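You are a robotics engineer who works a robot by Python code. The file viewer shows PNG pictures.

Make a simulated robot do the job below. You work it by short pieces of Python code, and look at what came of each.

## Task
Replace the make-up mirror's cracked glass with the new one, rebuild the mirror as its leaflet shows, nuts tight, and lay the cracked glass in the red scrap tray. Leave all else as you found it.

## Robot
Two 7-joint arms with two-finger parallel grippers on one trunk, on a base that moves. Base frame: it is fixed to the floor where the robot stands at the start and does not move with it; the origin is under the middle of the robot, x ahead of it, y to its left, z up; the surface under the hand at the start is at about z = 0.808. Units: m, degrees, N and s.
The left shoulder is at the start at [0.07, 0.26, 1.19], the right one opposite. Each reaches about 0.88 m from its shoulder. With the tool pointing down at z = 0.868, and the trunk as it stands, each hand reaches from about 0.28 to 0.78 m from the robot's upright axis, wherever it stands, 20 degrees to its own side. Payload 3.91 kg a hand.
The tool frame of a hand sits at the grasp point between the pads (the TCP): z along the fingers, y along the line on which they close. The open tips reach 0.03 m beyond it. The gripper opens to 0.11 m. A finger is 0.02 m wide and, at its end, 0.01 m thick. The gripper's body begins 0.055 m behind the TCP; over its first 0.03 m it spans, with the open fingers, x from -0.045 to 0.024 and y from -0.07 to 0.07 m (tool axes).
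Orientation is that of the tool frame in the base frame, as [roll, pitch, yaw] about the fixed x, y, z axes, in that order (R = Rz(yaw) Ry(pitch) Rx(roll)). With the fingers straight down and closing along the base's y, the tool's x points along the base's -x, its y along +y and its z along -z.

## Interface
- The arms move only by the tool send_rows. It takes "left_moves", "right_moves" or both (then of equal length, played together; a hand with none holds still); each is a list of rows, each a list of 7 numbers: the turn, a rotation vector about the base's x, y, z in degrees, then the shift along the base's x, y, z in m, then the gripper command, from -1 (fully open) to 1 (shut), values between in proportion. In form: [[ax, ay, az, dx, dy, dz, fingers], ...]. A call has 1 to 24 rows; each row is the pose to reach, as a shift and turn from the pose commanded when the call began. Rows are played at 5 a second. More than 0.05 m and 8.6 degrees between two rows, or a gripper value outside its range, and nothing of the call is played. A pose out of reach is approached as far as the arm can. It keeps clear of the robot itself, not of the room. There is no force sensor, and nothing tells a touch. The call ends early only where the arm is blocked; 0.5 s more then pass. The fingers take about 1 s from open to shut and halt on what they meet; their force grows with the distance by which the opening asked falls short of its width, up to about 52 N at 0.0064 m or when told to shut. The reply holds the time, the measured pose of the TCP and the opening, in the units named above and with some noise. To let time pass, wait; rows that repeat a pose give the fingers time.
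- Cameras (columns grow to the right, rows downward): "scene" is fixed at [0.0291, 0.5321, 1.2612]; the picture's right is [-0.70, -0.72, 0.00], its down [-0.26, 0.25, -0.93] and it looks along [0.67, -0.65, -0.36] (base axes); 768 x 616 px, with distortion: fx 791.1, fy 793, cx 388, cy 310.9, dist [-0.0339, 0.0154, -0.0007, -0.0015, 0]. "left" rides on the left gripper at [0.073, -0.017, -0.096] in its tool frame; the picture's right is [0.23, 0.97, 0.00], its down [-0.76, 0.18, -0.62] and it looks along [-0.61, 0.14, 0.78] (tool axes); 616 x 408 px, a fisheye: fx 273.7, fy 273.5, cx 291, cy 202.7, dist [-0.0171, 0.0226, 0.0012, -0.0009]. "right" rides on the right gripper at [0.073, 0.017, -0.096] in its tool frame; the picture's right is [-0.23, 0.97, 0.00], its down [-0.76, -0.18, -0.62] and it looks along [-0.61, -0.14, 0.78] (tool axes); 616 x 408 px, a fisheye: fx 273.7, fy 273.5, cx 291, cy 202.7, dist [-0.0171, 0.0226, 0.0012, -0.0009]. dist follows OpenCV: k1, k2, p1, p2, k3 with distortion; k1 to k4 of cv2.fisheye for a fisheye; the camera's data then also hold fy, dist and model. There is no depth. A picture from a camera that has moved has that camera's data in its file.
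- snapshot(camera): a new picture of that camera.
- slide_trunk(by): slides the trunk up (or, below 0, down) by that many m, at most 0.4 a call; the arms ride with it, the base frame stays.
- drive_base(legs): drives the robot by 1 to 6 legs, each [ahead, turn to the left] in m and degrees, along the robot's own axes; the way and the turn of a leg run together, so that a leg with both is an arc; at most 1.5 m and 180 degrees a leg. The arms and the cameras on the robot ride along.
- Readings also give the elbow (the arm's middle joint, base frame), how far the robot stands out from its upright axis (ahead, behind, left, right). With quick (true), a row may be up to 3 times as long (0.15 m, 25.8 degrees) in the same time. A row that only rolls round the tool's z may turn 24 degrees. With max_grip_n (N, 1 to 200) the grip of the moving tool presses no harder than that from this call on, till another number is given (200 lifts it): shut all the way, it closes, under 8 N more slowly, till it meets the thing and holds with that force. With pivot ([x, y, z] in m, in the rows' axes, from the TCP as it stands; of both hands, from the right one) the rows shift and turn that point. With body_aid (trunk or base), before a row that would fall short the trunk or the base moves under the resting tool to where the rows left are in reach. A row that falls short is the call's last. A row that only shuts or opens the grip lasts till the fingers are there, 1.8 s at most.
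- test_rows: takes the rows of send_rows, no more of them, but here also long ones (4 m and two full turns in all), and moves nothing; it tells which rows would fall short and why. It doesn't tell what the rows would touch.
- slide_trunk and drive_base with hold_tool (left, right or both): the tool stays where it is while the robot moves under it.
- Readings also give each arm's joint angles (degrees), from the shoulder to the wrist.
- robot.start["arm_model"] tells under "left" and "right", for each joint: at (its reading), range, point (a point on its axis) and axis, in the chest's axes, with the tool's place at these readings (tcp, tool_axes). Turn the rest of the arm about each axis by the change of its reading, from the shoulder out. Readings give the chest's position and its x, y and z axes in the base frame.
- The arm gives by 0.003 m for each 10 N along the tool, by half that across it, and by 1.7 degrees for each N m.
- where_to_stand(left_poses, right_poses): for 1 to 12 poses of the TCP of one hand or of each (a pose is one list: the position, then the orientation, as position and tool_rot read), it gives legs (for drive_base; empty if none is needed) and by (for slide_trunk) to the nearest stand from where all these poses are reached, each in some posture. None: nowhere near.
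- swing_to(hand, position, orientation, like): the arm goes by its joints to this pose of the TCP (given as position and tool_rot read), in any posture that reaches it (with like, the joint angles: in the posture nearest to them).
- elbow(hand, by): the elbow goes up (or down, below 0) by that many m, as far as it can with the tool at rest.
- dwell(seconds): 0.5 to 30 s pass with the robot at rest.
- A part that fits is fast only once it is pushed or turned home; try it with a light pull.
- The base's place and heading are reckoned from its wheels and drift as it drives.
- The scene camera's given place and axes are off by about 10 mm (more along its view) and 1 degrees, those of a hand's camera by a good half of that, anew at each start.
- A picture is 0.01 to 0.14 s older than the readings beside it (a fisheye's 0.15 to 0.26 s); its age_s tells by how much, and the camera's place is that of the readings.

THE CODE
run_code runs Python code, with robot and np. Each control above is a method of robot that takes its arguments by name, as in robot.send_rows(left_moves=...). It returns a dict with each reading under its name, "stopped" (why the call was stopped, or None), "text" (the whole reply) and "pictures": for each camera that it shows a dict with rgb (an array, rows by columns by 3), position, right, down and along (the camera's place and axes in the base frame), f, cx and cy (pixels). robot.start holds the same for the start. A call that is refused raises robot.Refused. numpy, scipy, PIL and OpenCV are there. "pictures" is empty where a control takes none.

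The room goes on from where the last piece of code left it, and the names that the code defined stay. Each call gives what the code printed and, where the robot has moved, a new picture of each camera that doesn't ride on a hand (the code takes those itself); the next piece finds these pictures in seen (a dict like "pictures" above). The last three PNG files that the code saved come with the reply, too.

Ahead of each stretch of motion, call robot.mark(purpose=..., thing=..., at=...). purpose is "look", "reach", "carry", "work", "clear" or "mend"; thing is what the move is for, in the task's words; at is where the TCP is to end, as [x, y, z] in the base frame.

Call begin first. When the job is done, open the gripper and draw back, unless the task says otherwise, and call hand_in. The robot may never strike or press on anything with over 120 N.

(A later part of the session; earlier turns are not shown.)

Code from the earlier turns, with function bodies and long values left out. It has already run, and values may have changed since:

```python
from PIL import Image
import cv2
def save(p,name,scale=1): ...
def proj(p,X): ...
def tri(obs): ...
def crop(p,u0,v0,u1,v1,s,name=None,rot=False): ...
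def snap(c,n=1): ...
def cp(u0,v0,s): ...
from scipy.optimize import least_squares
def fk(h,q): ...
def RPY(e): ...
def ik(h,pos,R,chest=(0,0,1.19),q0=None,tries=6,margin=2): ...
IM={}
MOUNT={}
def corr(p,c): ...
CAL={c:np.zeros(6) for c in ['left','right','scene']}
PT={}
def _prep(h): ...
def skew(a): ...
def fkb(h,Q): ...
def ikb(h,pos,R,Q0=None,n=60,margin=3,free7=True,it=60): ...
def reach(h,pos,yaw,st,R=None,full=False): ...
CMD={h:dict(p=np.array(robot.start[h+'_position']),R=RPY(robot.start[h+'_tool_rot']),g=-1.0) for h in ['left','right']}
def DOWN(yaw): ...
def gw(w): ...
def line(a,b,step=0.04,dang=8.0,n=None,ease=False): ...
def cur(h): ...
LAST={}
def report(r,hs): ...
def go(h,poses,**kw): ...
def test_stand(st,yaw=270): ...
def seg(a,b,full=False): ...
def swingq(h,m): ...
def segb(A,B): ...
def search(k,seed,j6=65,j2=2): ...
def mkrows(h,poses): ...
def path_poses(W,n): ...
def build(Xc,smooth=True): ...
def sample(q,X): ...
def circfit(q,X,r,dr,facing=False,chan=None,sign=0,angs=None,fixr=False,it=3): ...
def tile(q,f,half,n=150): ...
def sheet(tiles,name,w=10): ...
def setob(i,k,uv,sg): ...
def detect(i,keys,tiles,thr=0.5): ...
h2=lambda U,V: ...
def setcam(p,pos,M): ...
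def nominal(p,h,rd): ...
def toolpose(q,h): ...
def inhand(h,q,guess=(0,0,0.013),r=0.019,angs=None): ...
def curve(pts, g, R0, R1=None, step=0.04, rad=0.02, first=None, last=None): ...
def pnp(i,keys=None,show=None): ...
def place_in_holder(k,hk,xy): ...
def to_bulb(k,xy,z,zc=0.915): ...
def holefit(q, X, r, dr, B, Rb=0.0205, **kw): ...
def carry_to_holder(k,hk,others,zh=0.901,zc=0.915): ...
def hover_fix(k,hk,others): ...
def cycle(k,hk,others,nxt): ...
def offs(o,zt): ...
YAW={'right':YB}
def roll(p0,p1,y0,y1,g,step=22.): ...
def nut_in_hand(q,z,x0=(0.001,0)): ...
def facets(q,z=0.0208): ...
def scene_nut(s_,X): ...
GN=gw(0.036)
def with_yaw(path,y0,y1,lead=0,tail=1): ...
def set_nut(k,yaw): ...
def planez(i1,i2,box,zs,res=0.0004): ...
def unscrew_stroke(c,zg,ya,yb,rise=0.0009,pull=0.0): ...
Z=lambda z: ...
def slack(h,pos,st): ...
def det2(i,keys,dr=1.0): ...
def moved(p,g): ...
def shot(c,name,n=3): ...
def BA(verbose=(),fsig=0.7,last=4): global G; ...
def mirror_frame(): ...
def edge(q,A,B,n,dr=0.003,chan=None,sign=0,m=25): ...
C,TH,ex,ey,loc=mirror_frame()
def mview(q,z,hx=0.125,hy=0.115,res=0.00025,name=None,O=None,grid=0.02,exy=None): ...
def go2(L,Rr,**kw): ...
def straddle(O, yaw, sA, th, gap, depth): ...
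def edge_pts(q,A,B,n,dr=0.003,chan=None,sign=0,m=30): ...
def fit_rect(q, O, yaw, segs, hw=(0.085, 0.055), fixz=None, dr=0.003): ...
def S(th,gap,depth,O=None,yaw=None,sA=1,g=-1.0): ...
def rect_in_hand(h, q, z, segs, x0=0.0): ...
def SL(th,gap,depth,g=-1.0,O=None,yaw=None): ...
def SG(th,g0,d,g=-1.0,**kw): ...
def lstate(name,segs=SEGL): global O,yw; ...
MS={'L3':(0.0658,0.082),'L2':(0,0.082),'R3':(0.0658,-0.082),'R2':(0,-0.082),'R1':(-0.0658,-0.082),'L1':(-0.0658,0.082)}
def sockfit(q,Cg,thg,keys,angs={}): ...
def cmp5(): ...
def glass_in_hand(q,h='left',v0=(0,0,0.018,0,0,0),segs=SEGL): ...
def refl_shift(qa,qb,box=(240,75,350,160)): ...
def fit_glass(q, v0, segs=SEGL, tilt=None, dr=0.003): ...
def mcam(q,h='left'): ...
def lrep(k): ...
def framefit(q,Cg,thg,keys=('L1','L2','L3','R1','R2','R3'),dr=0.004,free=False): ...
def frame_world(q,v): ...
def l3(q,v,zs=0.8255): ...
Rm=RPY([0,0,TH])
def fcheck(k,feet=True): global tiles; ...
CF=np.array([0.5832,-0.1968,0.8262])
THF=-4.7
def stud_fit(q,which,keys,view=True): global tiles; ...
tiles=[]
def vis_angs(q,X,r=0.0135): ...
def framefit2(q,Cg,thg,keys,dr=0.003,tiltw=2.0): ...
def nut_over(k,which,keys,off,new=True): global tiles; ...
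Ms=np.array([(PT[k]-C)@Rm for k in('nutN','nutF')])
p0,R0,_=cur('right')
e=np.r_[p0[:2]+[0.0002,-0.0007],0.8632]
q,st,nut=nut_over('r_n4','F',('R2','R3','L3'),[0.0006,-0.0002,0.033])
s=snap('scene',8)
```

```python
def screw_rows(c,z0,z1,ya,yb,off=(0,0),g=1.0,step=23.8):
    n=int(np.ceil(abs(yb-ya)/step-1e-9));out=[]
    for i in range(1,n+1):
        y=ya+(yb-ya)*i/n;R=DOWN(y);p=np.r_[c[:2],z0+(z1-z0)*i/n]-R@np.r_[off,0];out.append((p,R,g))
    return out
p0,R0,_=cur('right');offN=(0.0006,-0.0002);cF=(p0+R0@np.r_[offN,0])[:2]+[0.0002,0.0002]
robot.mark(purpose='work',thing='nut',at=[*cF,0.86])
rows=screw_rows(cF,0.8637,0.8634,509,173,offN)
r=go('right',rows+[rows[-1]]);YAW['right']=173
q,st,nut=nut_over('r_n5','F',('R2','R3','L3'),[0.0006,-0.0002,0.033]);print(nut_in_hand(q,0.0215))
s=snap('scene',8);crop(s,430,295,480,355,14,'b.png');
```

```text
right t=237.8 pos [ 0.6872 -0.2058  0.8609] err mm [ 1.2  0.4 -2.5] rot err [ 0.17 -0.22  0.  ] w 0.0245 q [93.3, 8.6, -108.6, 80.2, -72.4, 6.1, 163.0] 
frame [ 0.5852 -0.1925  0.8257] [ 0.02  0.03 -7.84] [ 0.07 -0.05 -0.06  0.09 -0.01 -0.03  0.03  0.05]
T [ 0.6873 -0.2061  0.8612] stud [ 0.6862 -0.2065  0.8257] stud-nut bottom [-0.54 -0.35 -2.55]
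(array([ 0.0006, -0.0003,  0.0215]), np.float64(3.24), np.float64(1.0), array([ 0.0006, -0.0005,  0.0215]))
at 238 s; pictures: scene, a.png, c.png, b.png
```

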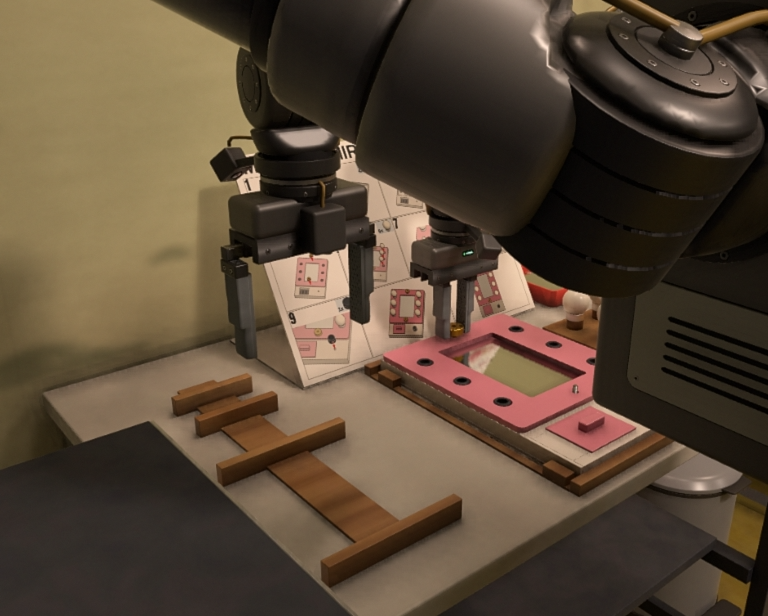

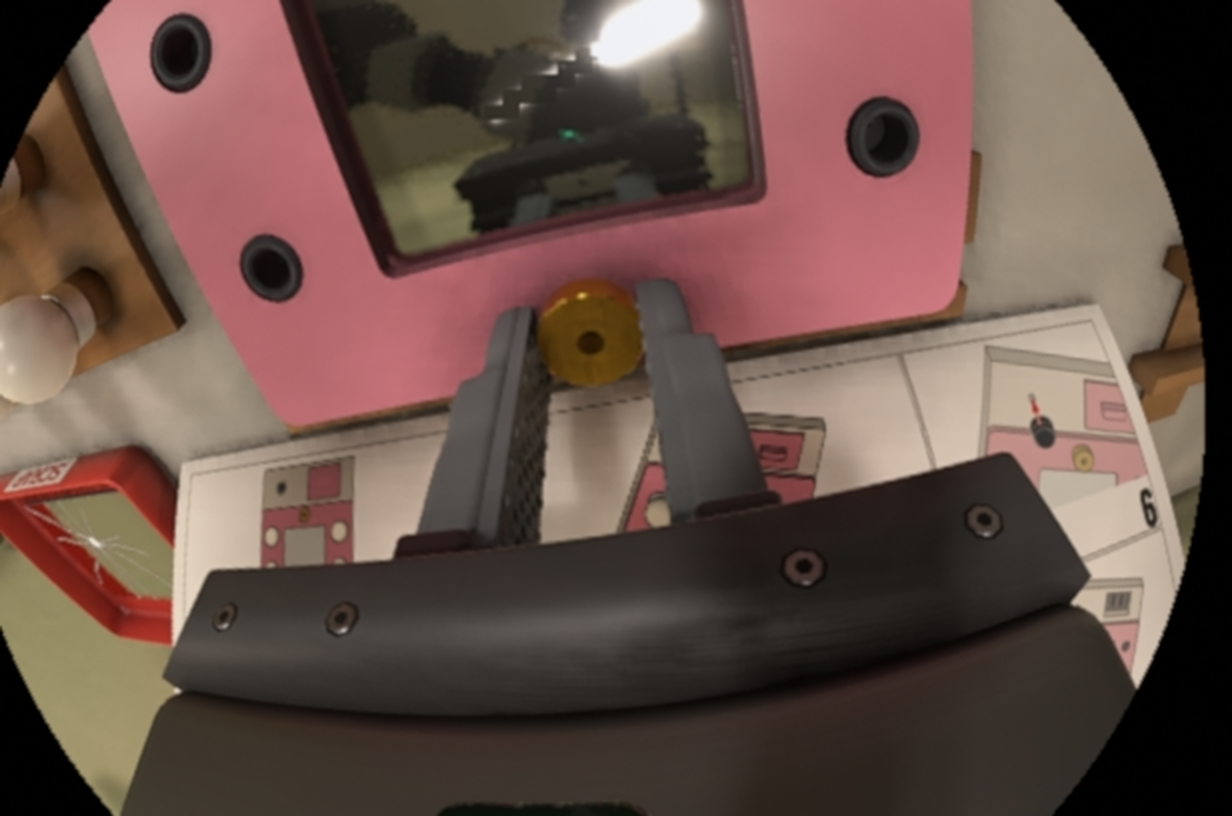

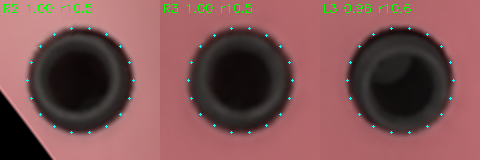

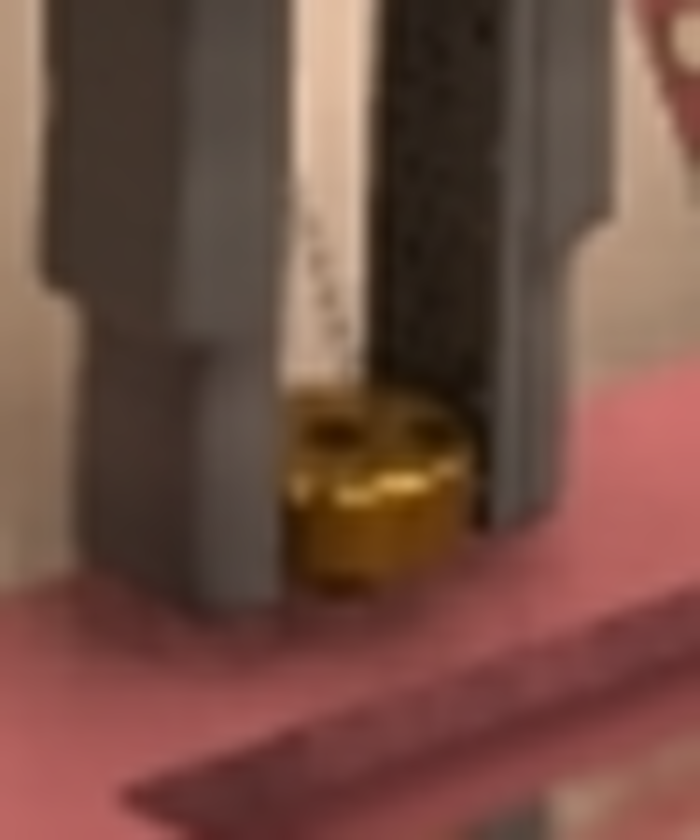

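```python
def screw_stroke(c,z0,z1,ya,yb):
    p0,R0,_=cur('right');yc=YAW['right'];a=np.r_[c[:2],z0]
    go('right',[(p0,R0,GN)]+roll(p0,a,yc,ya,GN,23.8)+[(a,DOWN(ya),1.0)]);YAW['right']=ya
    rows=screw_rows(c,z0,z1,ya,yb)
    r=go('right',rows+[rows[-1]]);YAW['right']=yb;return r
def nut_height(k,which,keys):
    global tiles
    q=shot('right',k,8);save(q,'a.png',2);T,R=toolpose(q,'right');tiles=[]
    v,res=framefit2(q,CF,THF+0,keys,dr=0.005);Rf=RPY(v[3:]);st=v[:3]+Rf@[0.102 if which=='F' else -0.102,0,0]
    f=circfit(q,st+[0,0,0.013],0.0032,0.0027,chan=[1,1,-1],sign=1);tiles.append(tile(q,f,0.016,160))
    d=f['X']-q['position'];t=((st-q['position'])[:2]@d[:2])/(d[:2]@d[:2]);X=q['position']+t*d
    print('frame',v[:3].round(4),v[3:].round(2),'res',np.abs(res).max(),'| nut top over frame %.2f'%((X-st)[2]*1000),'side',((X-st)[:2]*1000).round(2),'| T-stud',((T-st)*1000).round(2))
    sheet(tiles,'c.png',len(tiles));return q,st,T
cF=np.array([0.6857,-0.2064])
r=screw_stroke(cF,0.8620,0.8610,509,171)
q,st,T=nut_height('r_n6','F',('R2','R3','L3'))
s=snap('scene',8);crop(s,430,295,480,355,14,'b.png');
```

```text
right t=242.4 pos [ 0.6864 -0.2055  0.8624] err mm [0.7 0.9 0.4] rot err [ 0.22 -0.02  0.3 ] w 0.0245 q [105.0, 2.7, -132.6, 85.0, -49.0, 18.1, -161.9] 
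right t=245.9 pos [ 0.687  -0.2054  0.8616] err mm [1.3 1.  0.6] rot err [ 0.07 -0.21 -0.1 ] w 0.0245 q [93.4, 8.6, -108.7, 80.1, -72.3, 6.1, 165.0] 
frame [ 0.5843 -0.1972  0.8268] [ 0.    0.01 -4.96] res 0.03 | nut top over frame 13.52 side [0.2  0.51] | T-stud [ 0.84  0.6  34.66]
at 246 s; pictures: scene, a.png, c.png, b.png
```

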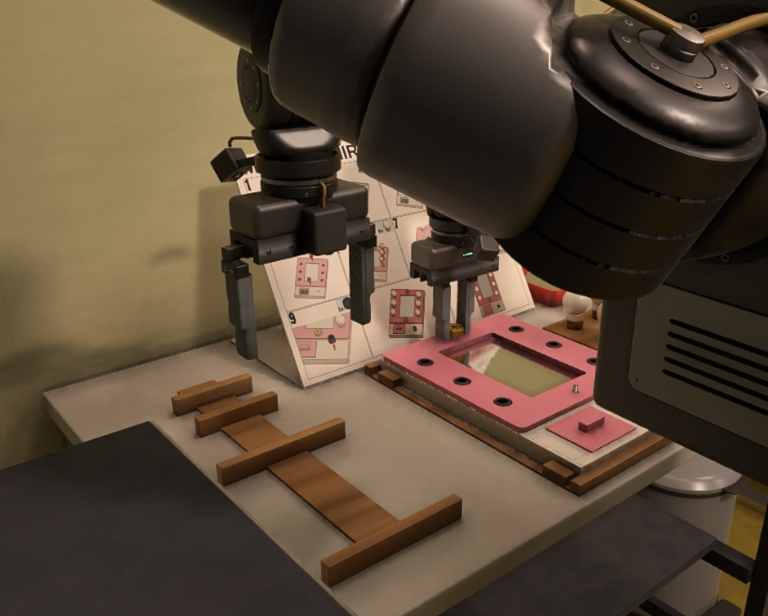

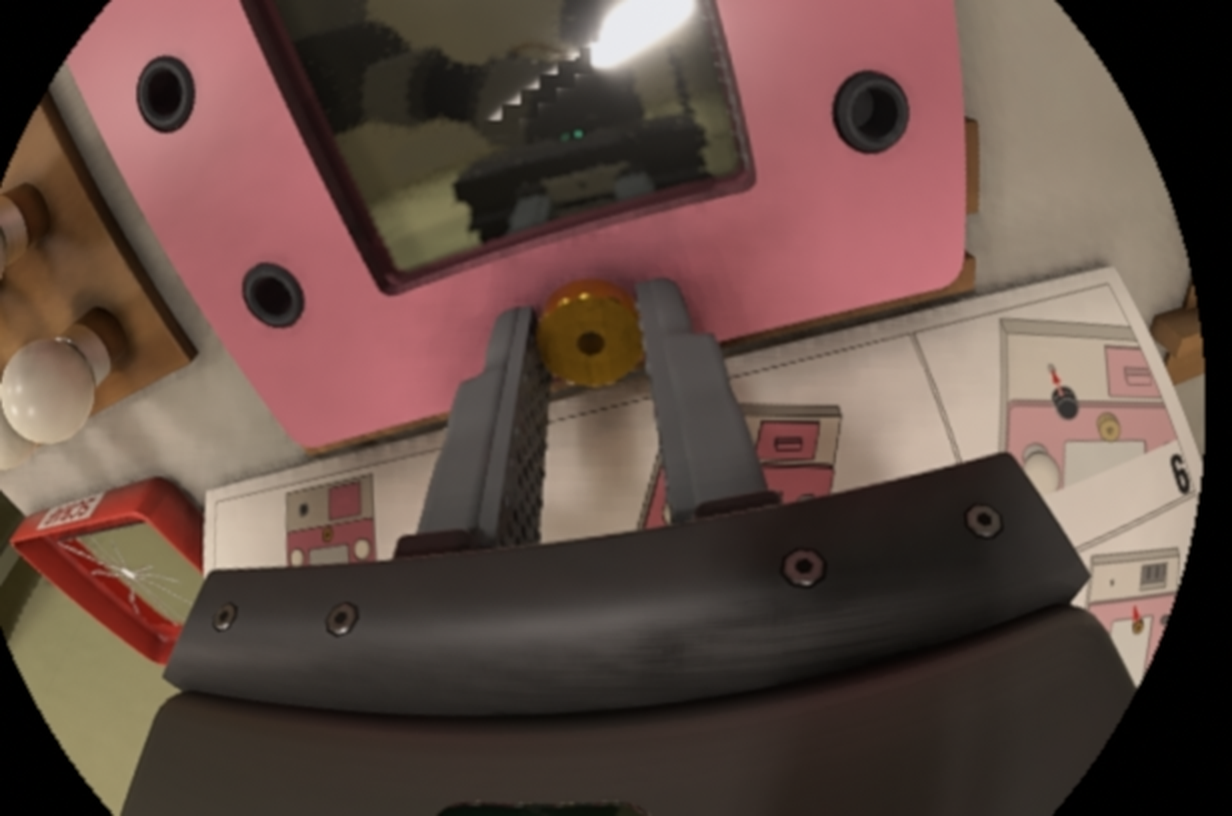

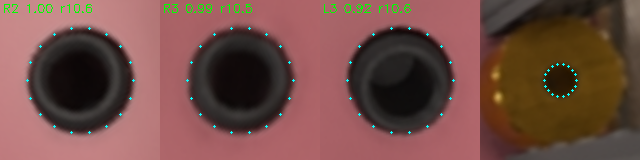

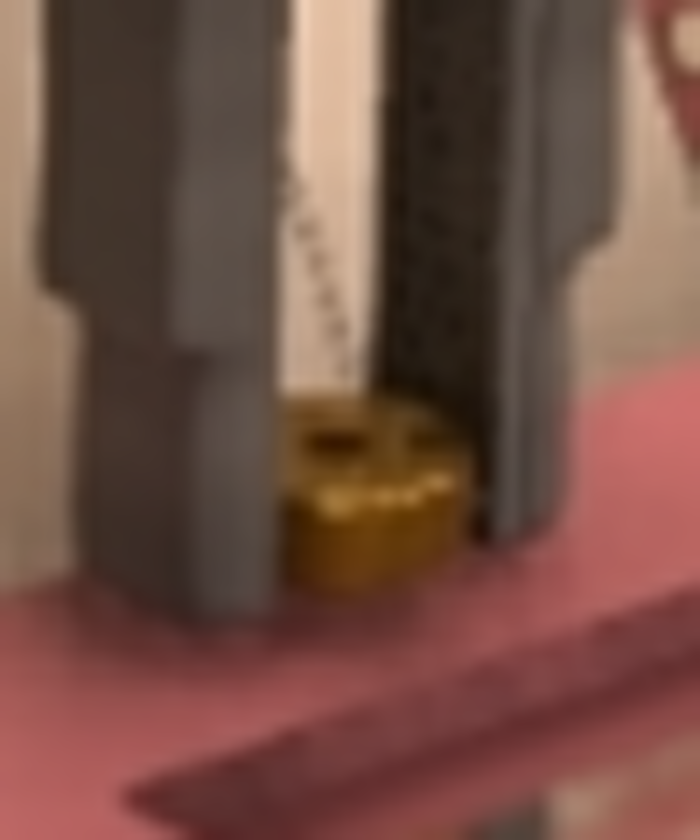

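```python
cF=np.array([0.6855,-0.2066])
r=screw_stroke(cF,0.8610,0.8600,515,168)
q,st,T=nut_height('r_n7','F',('R2','R3','L3'))
s=snap('scene',8);crop(s,430,295,480,355,14,'b.png');
```

```text
right t=250.5 pos [ 0.6848 -0.2052  0.86  ] err mm [-0.7  1.4 -1. ] rot err [ 0.45  0.01 -0.  ] w 0.0239 q [105.7, 2.0, -134.8, 85.6, -46.4, 18.7, -166.2] 
right t=254.1 pos [ 0.6846 -0.2055  0.8594] err mm [-0.9  1.1 -0.6] rot err [ 0.17 -0.14 -0.3 ] w 0.0239 q [92.1, 8.8, -107.3, 79.6, -73.4, 5.1, 167.5] 
frame [ 0.584  -0.1975  0.8259] [-0.02  0.   -4.84] res 0.05 | nut top over frame 12.67 side [0.22 0.49] | T-stud [-0.65  0.83 33.63]
at 254 s; pictures: scene, a.png, c.png, b.png
```

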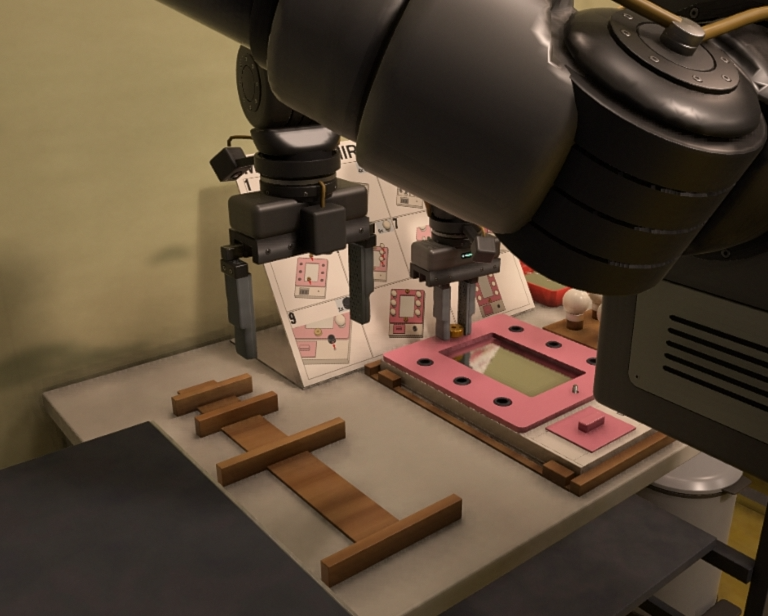

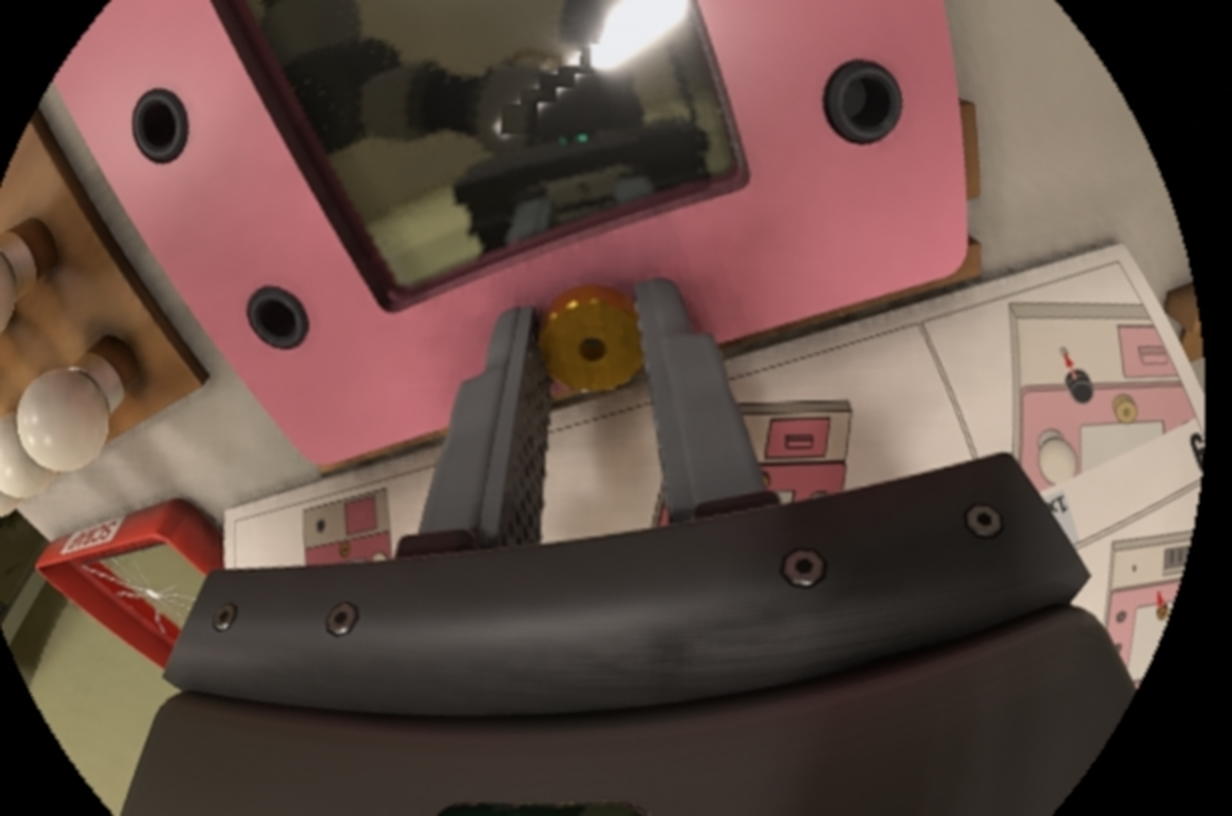

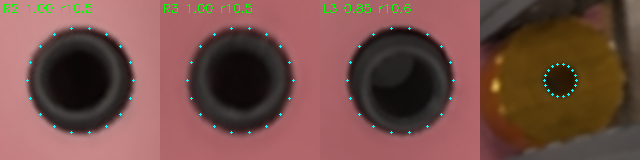

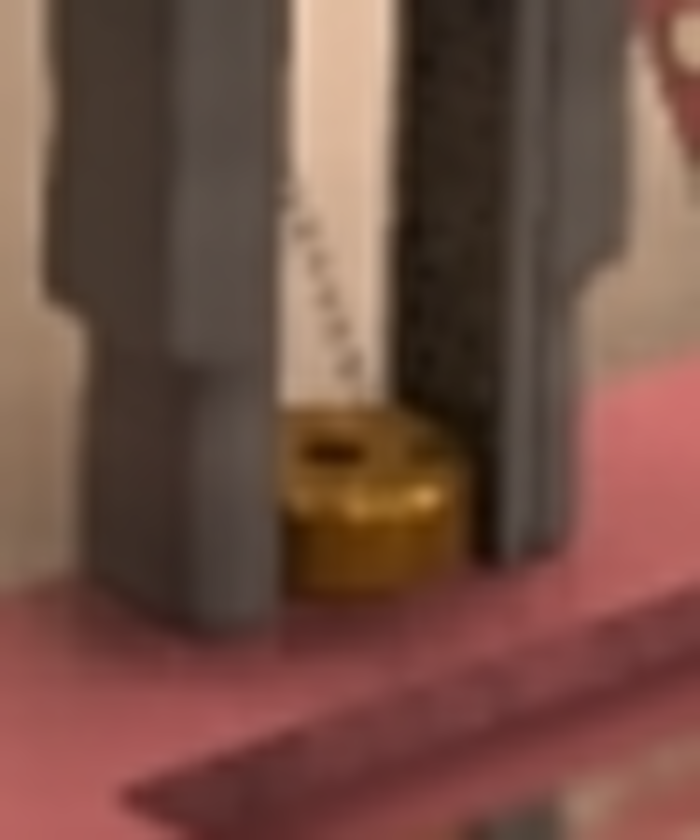

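```python
cF=np.array([0.6857,-0.2070])
r=screw_stroke(cF,0.8604,0.8596,515,168)
q,st,T=nut_height('r_n8','F',('R2','R3','L3'))
s=snap('scene',8);crop(s,430,295,480,355,14,'b.png');
```

```text
right t=258.6 pos [ 0.6857 -0.2057  0.8611] err mm [0.  1.3 0.7] rot err [ 0.14 -0.17  0.4 ] w 0.0247 q [105.0, 2.7, -132.7, 85.3, -48.8, 17.9, -167.6] 
right t=262.2 pos [ 0.685  -0.2053  0.8603] err mm [-0.7  1.7  0.7] rot err [ 0.49 -0.11 -0.3 ] w 0.0247 q [91.6, 9.2, -105.7, 79.5, -74.7, 4.3, 166.9] 
frame [ 0.5836 -0.1971  0.8263] [ 0.    0.02 -4.87] res 0.04 | nut top over frame 11.55 side [0.21 0.47] | T-stud [-0.16  0.57 33.99]
at 262 s; pictures: scene, a.png, c.png, b.png
```

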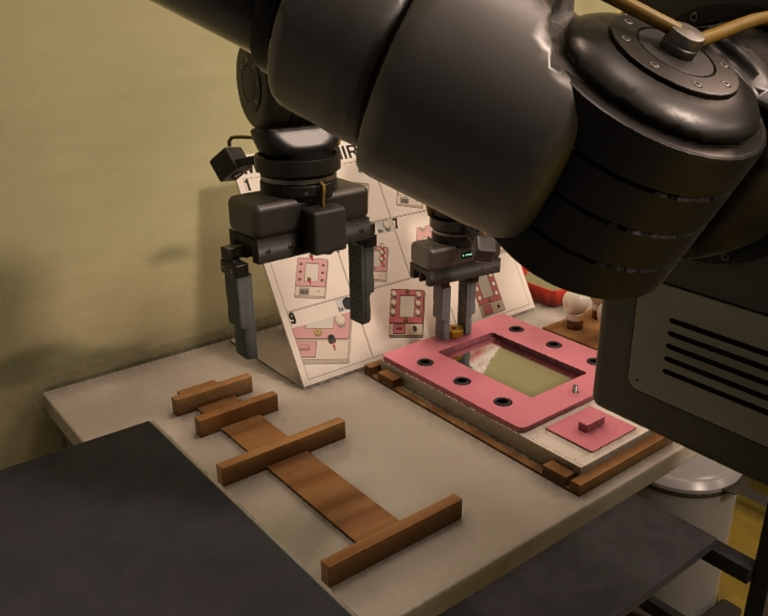

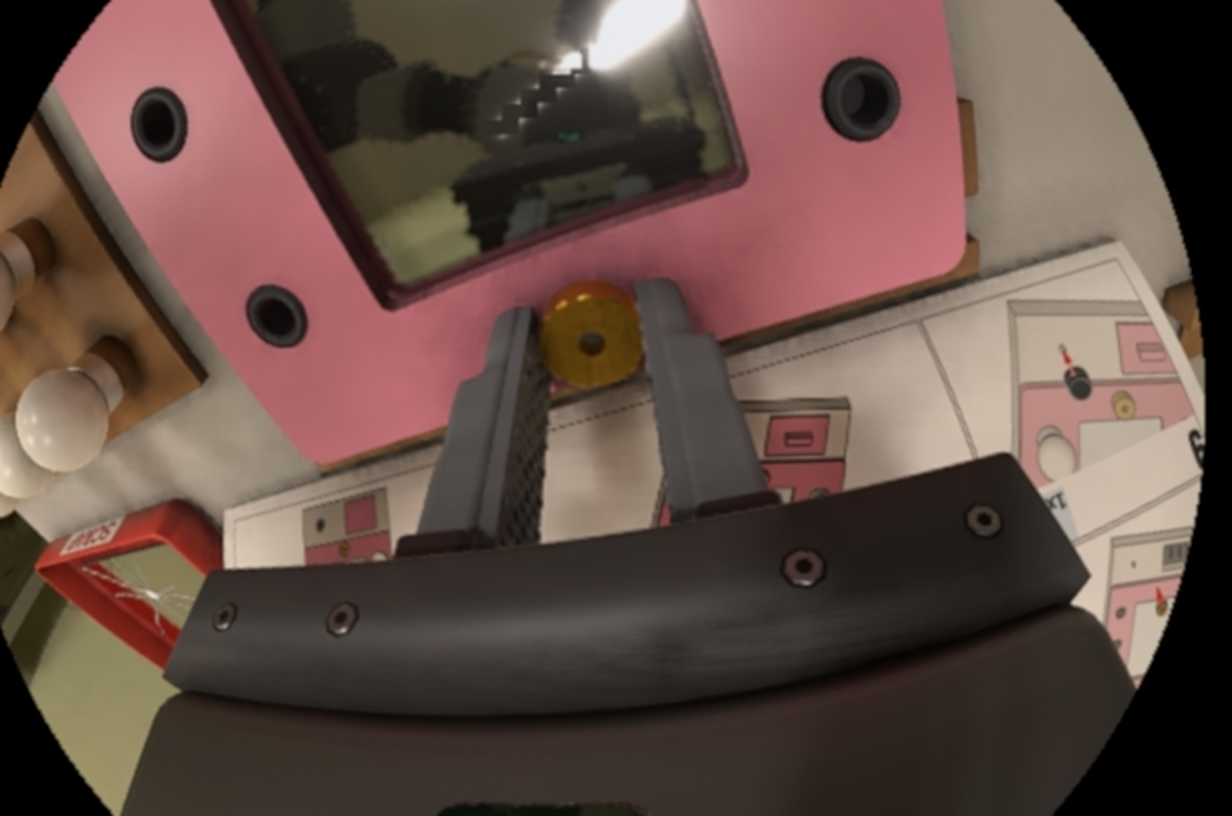

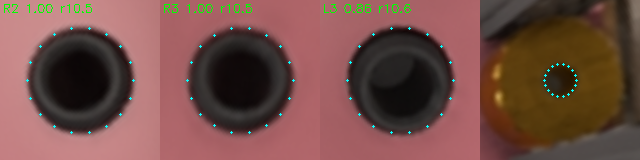

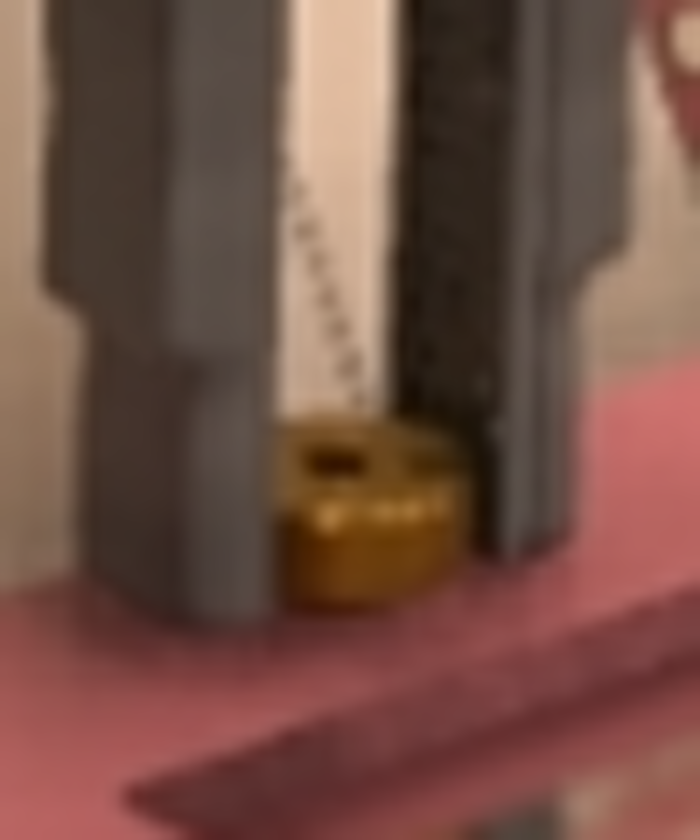

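```python
def yaw_lag(r):
    return (r['right_tool_rot'][2]-YAW['right']+180)%360-180
def regrip(c,z0,ya):
    p0,R0,_=cur('right');yc=YAW['right'];a=np.r_[c[:2],z0]
    go('right',[(p0,R0,GN)]+roll(p0,a,yc,ya,GN,23.8)+[(a,DOWN(ya),1.0)]);YAW['right']=ya
def turn(c,z,by,step=18):
    ya=YAW['right'];rows=screw_rows(c,CMD['right']['p'][2],z,ya,ya-by,step=step)
    r=go('right',rows+[rows[-1]]);YAW['right']=ya-by;lag=yaw_lag(r);print('yaw',YAW['right'],'lag',round(lag,2),'w',r['right_gripper_width']);return lag
cF=np.array([0.6857,-0.2070])
regrip(cF,0.8596,515)
lag=turn(cF,0.8594,90)
s=snap('scene',8);crop(s,430,295,480,355,14,'b.png');save(shot('right','r_n9',5),'a.png',2)
```

```text
right t=266.8 pos [ 0.6849 -0.2053  0.8601] err mm [-0.8  1.7  0.5] rot err [ 0.18 -0.08  0.2 ] w 0.0244 q [105.6, 2.0, -134.4, 85.4, -47.1, 18.7, -166.6] 
right t=268.2 pos [ 0.6839 -0.2055  0.8591] err mm [-1.8  1.5 -0.3] rot err [ 0.14 -0.18 -0.  ] w 0.0244 q [97.6, 7.1, -117.5, 82.3, -64.4, 10.8, -85.2] 
yaw 425 lag 0.0 w 0.0244
at 268 s; pictures: scene, b.png, a.png
```

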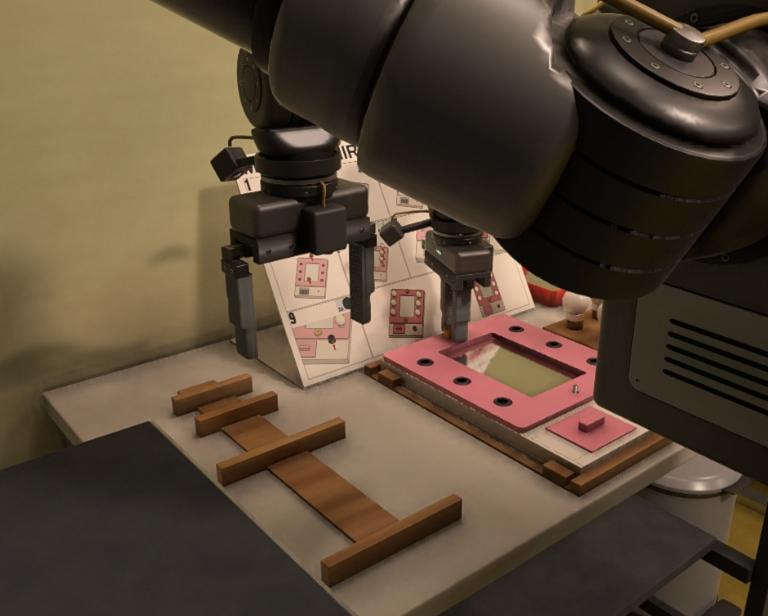

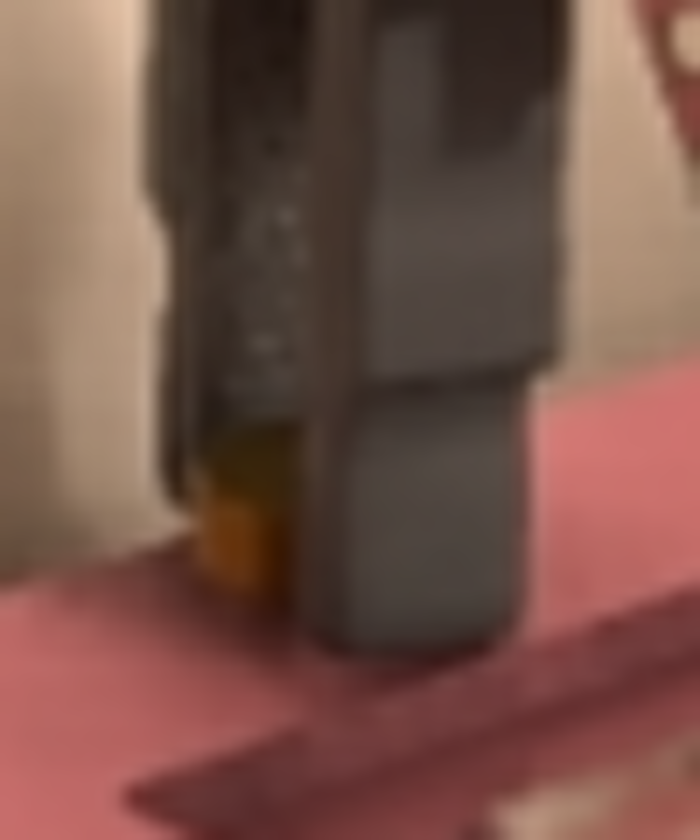

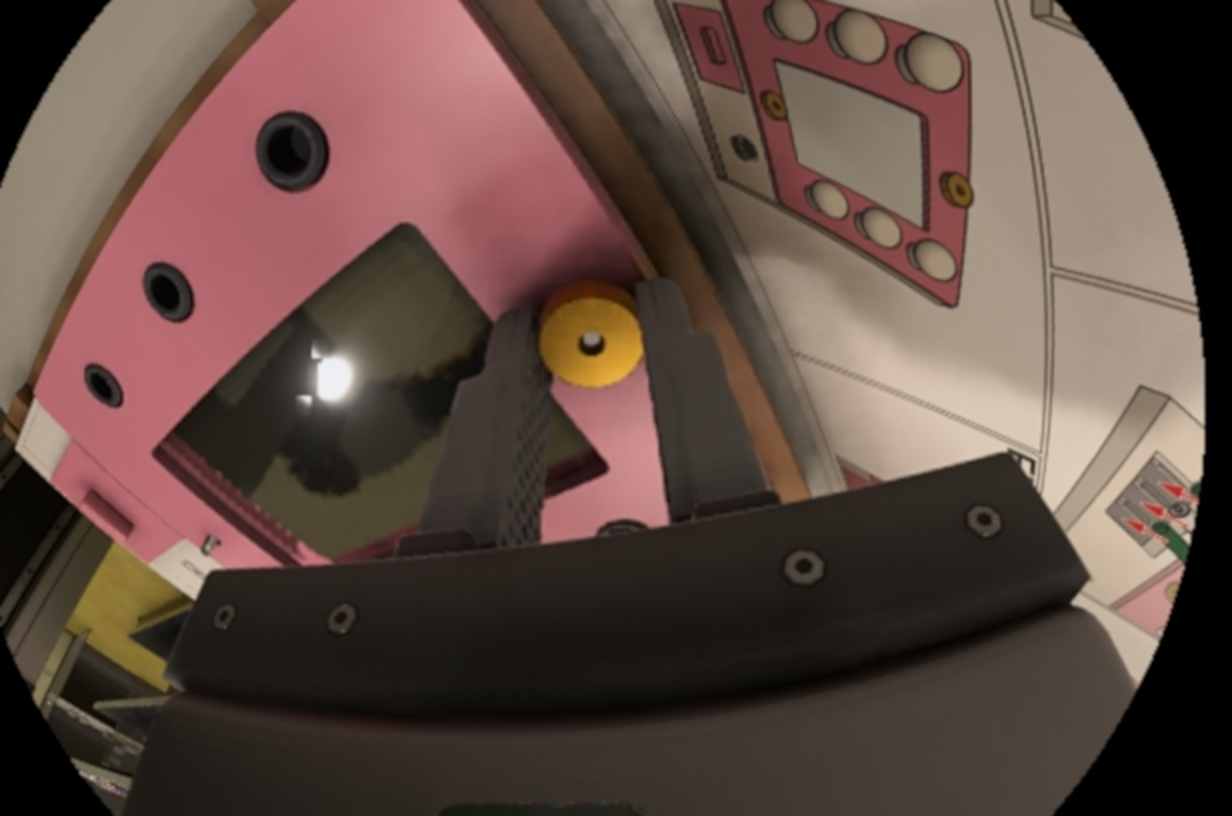

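```python
w0=LAST['right_gripper_width']
while YAW['right']>170:
    lag=turn(cF,0.8593,min(64,YAW['right']-168),step=16.1)
    if abs(lag)>0.8 or abs(LAST['right_gripper_width']-w0)>0.00015: break
s=snap('scene',8);crop(s,430,295,480,355,14,'b.png');save(shot('right','r_n10',5),'a.png',2)
```

```text
right t=269.4 pos [ 0.6859 -0.2048  0.8592] err mm [ 0.2  2.2 -0.1] rot err [-0.01  0.3   0.1 ] w 0.0244 q [93.7, 8.1, -110.8, 80.0, -70.7, 7.3, -24.6] 
yaw 361 lag 0.1 w 0.0244
right t=270.9 pos [ 0.6846 -0.2054  0.8605] err mm [-1.1  1.6  1.2] rot err [0.36 0.18 0.  ] w 0.0241 q [95.3, 8.2, -111.7, 80.9, -69.8, 8.7, 40.1] 
yaw 297 lag 0.0 w 0.0241
at 271 s; pictures: scene, b.png, a.png
```

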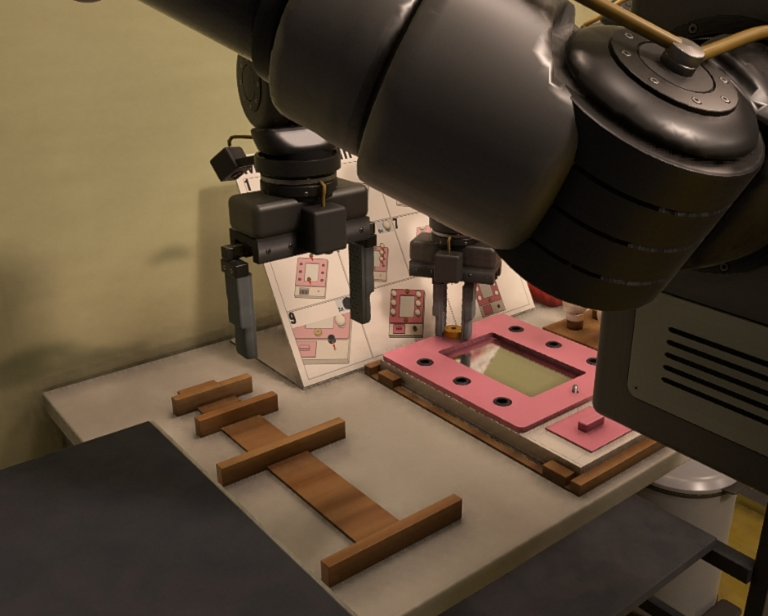

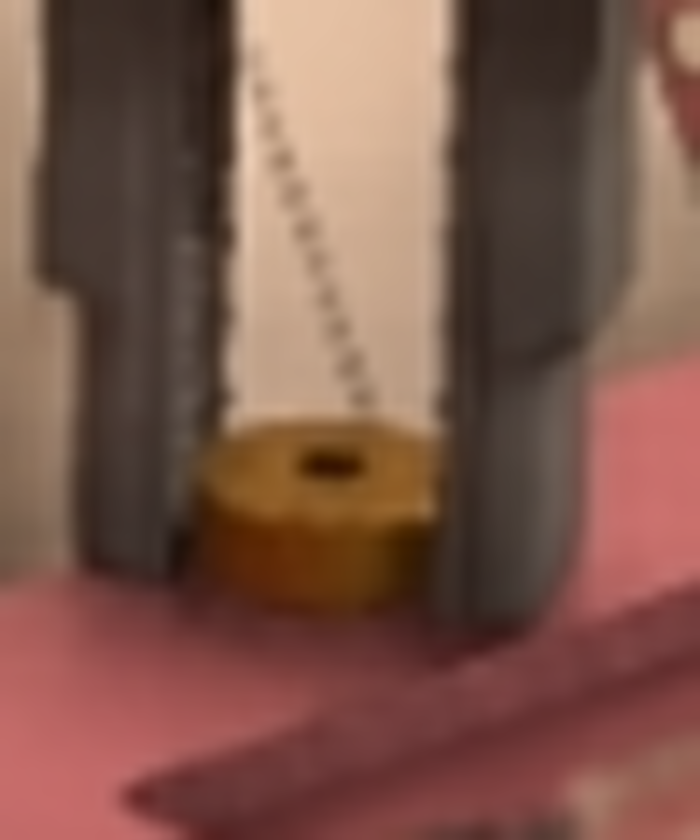

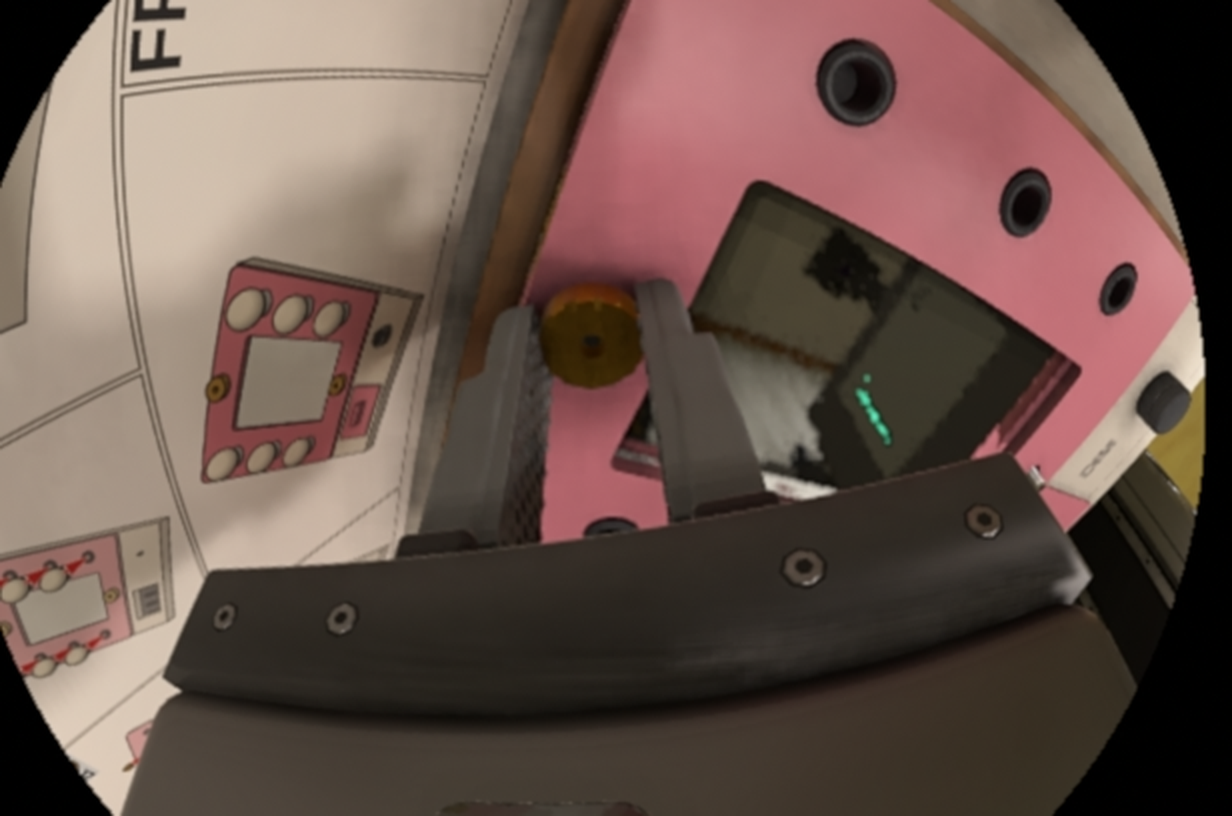

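```python
print({k:LAST[k] for k in LAST if k not in('text','pictures')})
def nut_height_im(q,which,keys,Cg=None,thg=None):
    global tiles
    v,res=framefit2(q,CF if Cg is None else Cg,THF if thg is None else thg,keys,dr=0.005);Rf=RPY(v[3:]);st=v[:3]+Rf@[0.102 if which=='F' else -0.102,0,0]
    f=circfit(q,st+[0,0,0.012],0.0032,0.0027,chan=[1,1,-1],sign=1);tiles.append(tile(q,f,0.016,160))
    d=f['X']-q['position'];t=((st-q['position'])[:2]@d[:2])/(d[:2]@d[:2]);X=q['position']+t*d
    print('frame',v[:3].round(4),v[3:].round(2),'res',np.abs(res).max(),'| nut top over frame %.2f'%((X-st)[2]*1000),'side',((X-st)@Rf*1000)[:2].round(2),'view az',np.degrees(np.arctan2(d[1],d[0])).round(0))
    return v,f
tiles=[]
nut_height_im(IM['r_n8']['q'],'F',('R2','R3','L3'))
nut_height_im(IM['r_n9']['q'],'F',('L1','L2','L3'))
nut_height_im(IM['r_n10']['q'],'F',('R1','R2','R3'))
sheet(tiles,'a.png',4)
print([(k,v['cam'],None if v['cmd'] is None else (v['cmd'][0].round(3).tolist(),round(np.degrees(np.arctan2(v['cmd'][1][1,0],v['cmd'][1][0,0]))))) for k,v in list(IM.items())[:45]])
```

```text
{'stopped': None, 'time_s': 270.9, 'left_position': [0.5594, 0.1311, 0.9992], 'left_tool_rot': [-180.0, -0.1, -4.5], 'left_gripper_width': 0.1086, 'left_joint angles': [120.6, 35.3, -112.1, 134.1, -70.2, 15.1, 8.2], 'left_elbow': [0.5383, 0.359, 1.331], 'right_position': [0.6846, -0.2054, 0.8605], 'right_tool_rot': [180.0, 0.4, -63.0], 'right_gripper_width': 0.0241, 'right_joint angles': [95.3, 8.2, -111.7, 80.9, -69.8, 8.7, 40.1], 'right_elbow': [0.5528, -0.3892, 1.1984], "left joints allow a turn about the tool's z of": [180.0, -160.0], 'trunk travel left (down, up)': [-0.693, 0.247], 'robot x, y, heading': [0.1355, -0.056, -5.8], 'stands out': [0.622, 0.284, 0.531, 0.36], 'chest position': [0.1364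, -0.0555, 1.1761], 'chest axes': [[0.9945, -0.1052, -0.0001], [0.1052, 0.9945, -0.0005], [0.0002, 0.0005, 1.0]], "right joints allow a turn about the tool's z of": [130.0, -230.0]}
frame [ 0.5836 -0.1971  0.8263] [ 0.    0.02 -4.87] res 0.04 | nut top over frame 11.54 side [0.16 0.49] view az -24.0
frame [ 0.5827 -0.1946  0.8259] [-0.   -0.   -6.79] res 0.02 | nut top over frame 10.19 side [-0.65  0.38] view az -127.0
frame [ 0.5832 -0.1966  0.8272] [ 0.    0.01 -4.95] res 0.05 | nut top over frame 12.70 side [-0.04 -0.01] view az 105.0
Traceback (most recent call last):
  File "code130", line 15, in <module>
    print([(k,v['cam'],None if v['cmd'] is None else (v['cmd'][0].round(3).tolist(),round(np.degrees(np.arctan2(v['cmd'][1][1,0],v['cmd'][1][0,0]))))) for k,v in list(IM.items())[:45]])
                               ~^^^^^^^
KeyError: 'cmd'
at 271 s; pictures: a.png
```

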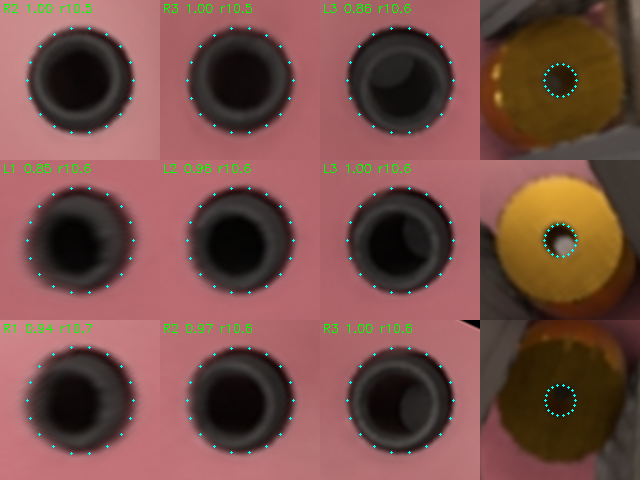

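```python
print([k for k in IM if IM[k]['cam']=='scene'],[k for k in IM if IM[k]['cam']=='right'])
s=snap('scene',16);SC={'F5':s}
ims=[crop(IM[k]['raw'] if 'raw' in IM[k] else IM[k]['p'],430,312,480,352,10) for k in IM if IM[k]['cam']=='scene']+[crop(s,430,312,480,352,10)]
while len(ims)%3: ims.append(ims[0]*0)
Image.fromarray(np.vstack([np.hstack(ims[i:i+3]) for i in range(0,len(ims),3)])).save('a.png')
```

```text
['scene0', 'scene1', 'scene2', 'scene3', 'scene4', 'scene5', 'scene6'] ['right0', 'right1', 'right2', 'r_g1', 'r_g2', 'right3', 'right4', 'hovH23', 'gR2', 'hovH12', 'relH12', 'gL3', 'hovH22', 'relH22', 'gL2', 'hovH21', 'relH21', 'gL1', 'hovH11', 'relH11', 'nN0', 'nN1', 'nN2', 'nN3', 'nN4', 'tmpn', 'nutN_hov', 'parkN', 'nF0', 'parkF', 'preDrive', 'r_d1', 'r_i0', 'r_g0', 'r_g3', 'r_t0', 'r_t1', 'r_t2', 'r_t3', 'r_t4', 'r_n0', 'r_n1', 'r_n2', 'r_n3', 'r_n4', 'r_n5', 'r_n6', 'r_n7', 'r_n8', 'r_n9', 'r_n10']
at 271 s; pictures: a.png
```

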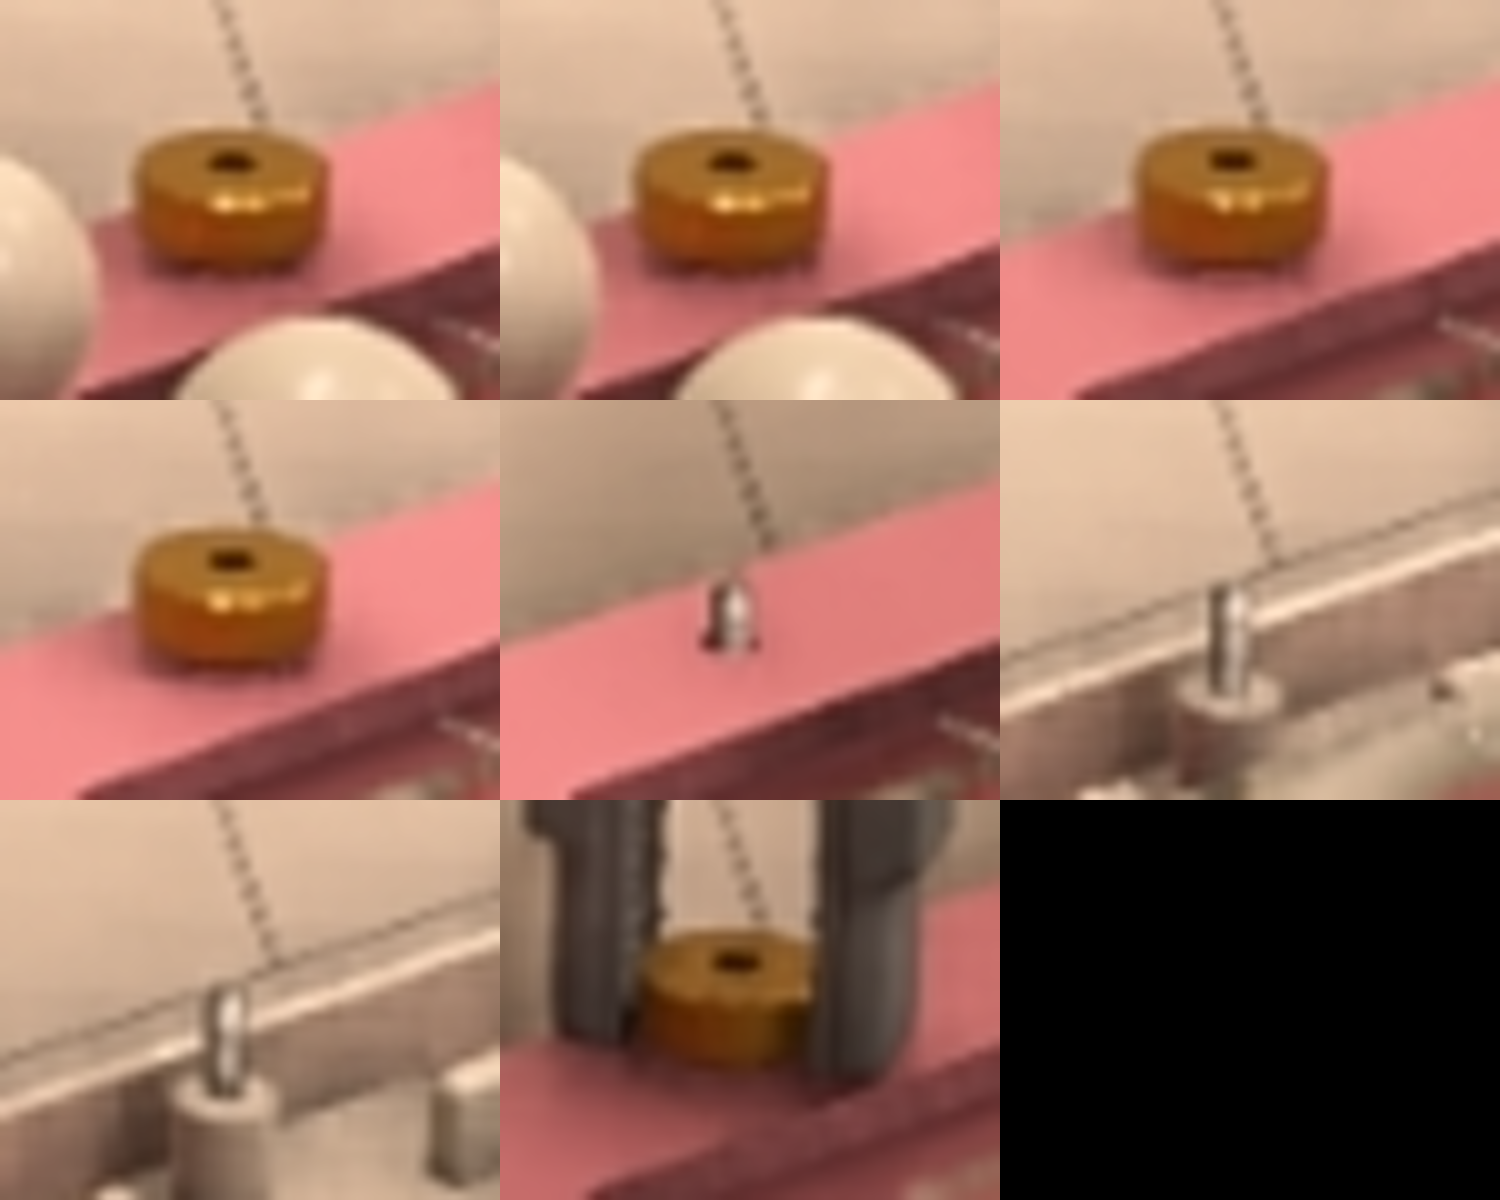

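```python
def rim(q,z=0.0225):
    m=corr(MOUNT['right'],CAL['right']);m['rgb']=q['rgb']
    f=circfit(m,[0,0,z],0.0032,0.0025,chan=[1,1,-1],sign=1);X=f['X']
    a=np.radians(np.arange(0,360,0.5));rr=np.linspace(0.010,0.015,60)
    P=X+np.stack([np.cos(a)[None,:]*rr[:,None],np.sin(a)[None,:]*rr[:,None],0*a[None,:]*rr[:,None]],-1)
    return sample(m,P)
q11=shot('right','r_n11',24)
ims=[]
for k in('r_n1','r_n4','r_n5','r_n6','r_n7','r_n8','r_n9','r_n11'):
    u=rim(IM[k]['q']);u=np.clip(u*255/np.percentile(u,99),0,255).astype(np.uint8);u=cv2.resize(u,None,fx=2,fy=2);cv2.putText(u,k,(2,14),0,0.5,(0,255,255),1);ims.append(u)
Image.fromarray(np.vstack(ims)).save('a.png')
crop(q11,260,130,335,205,12,'b.png');
```

```text
at 271 s; pictures: a.png, b.png
```

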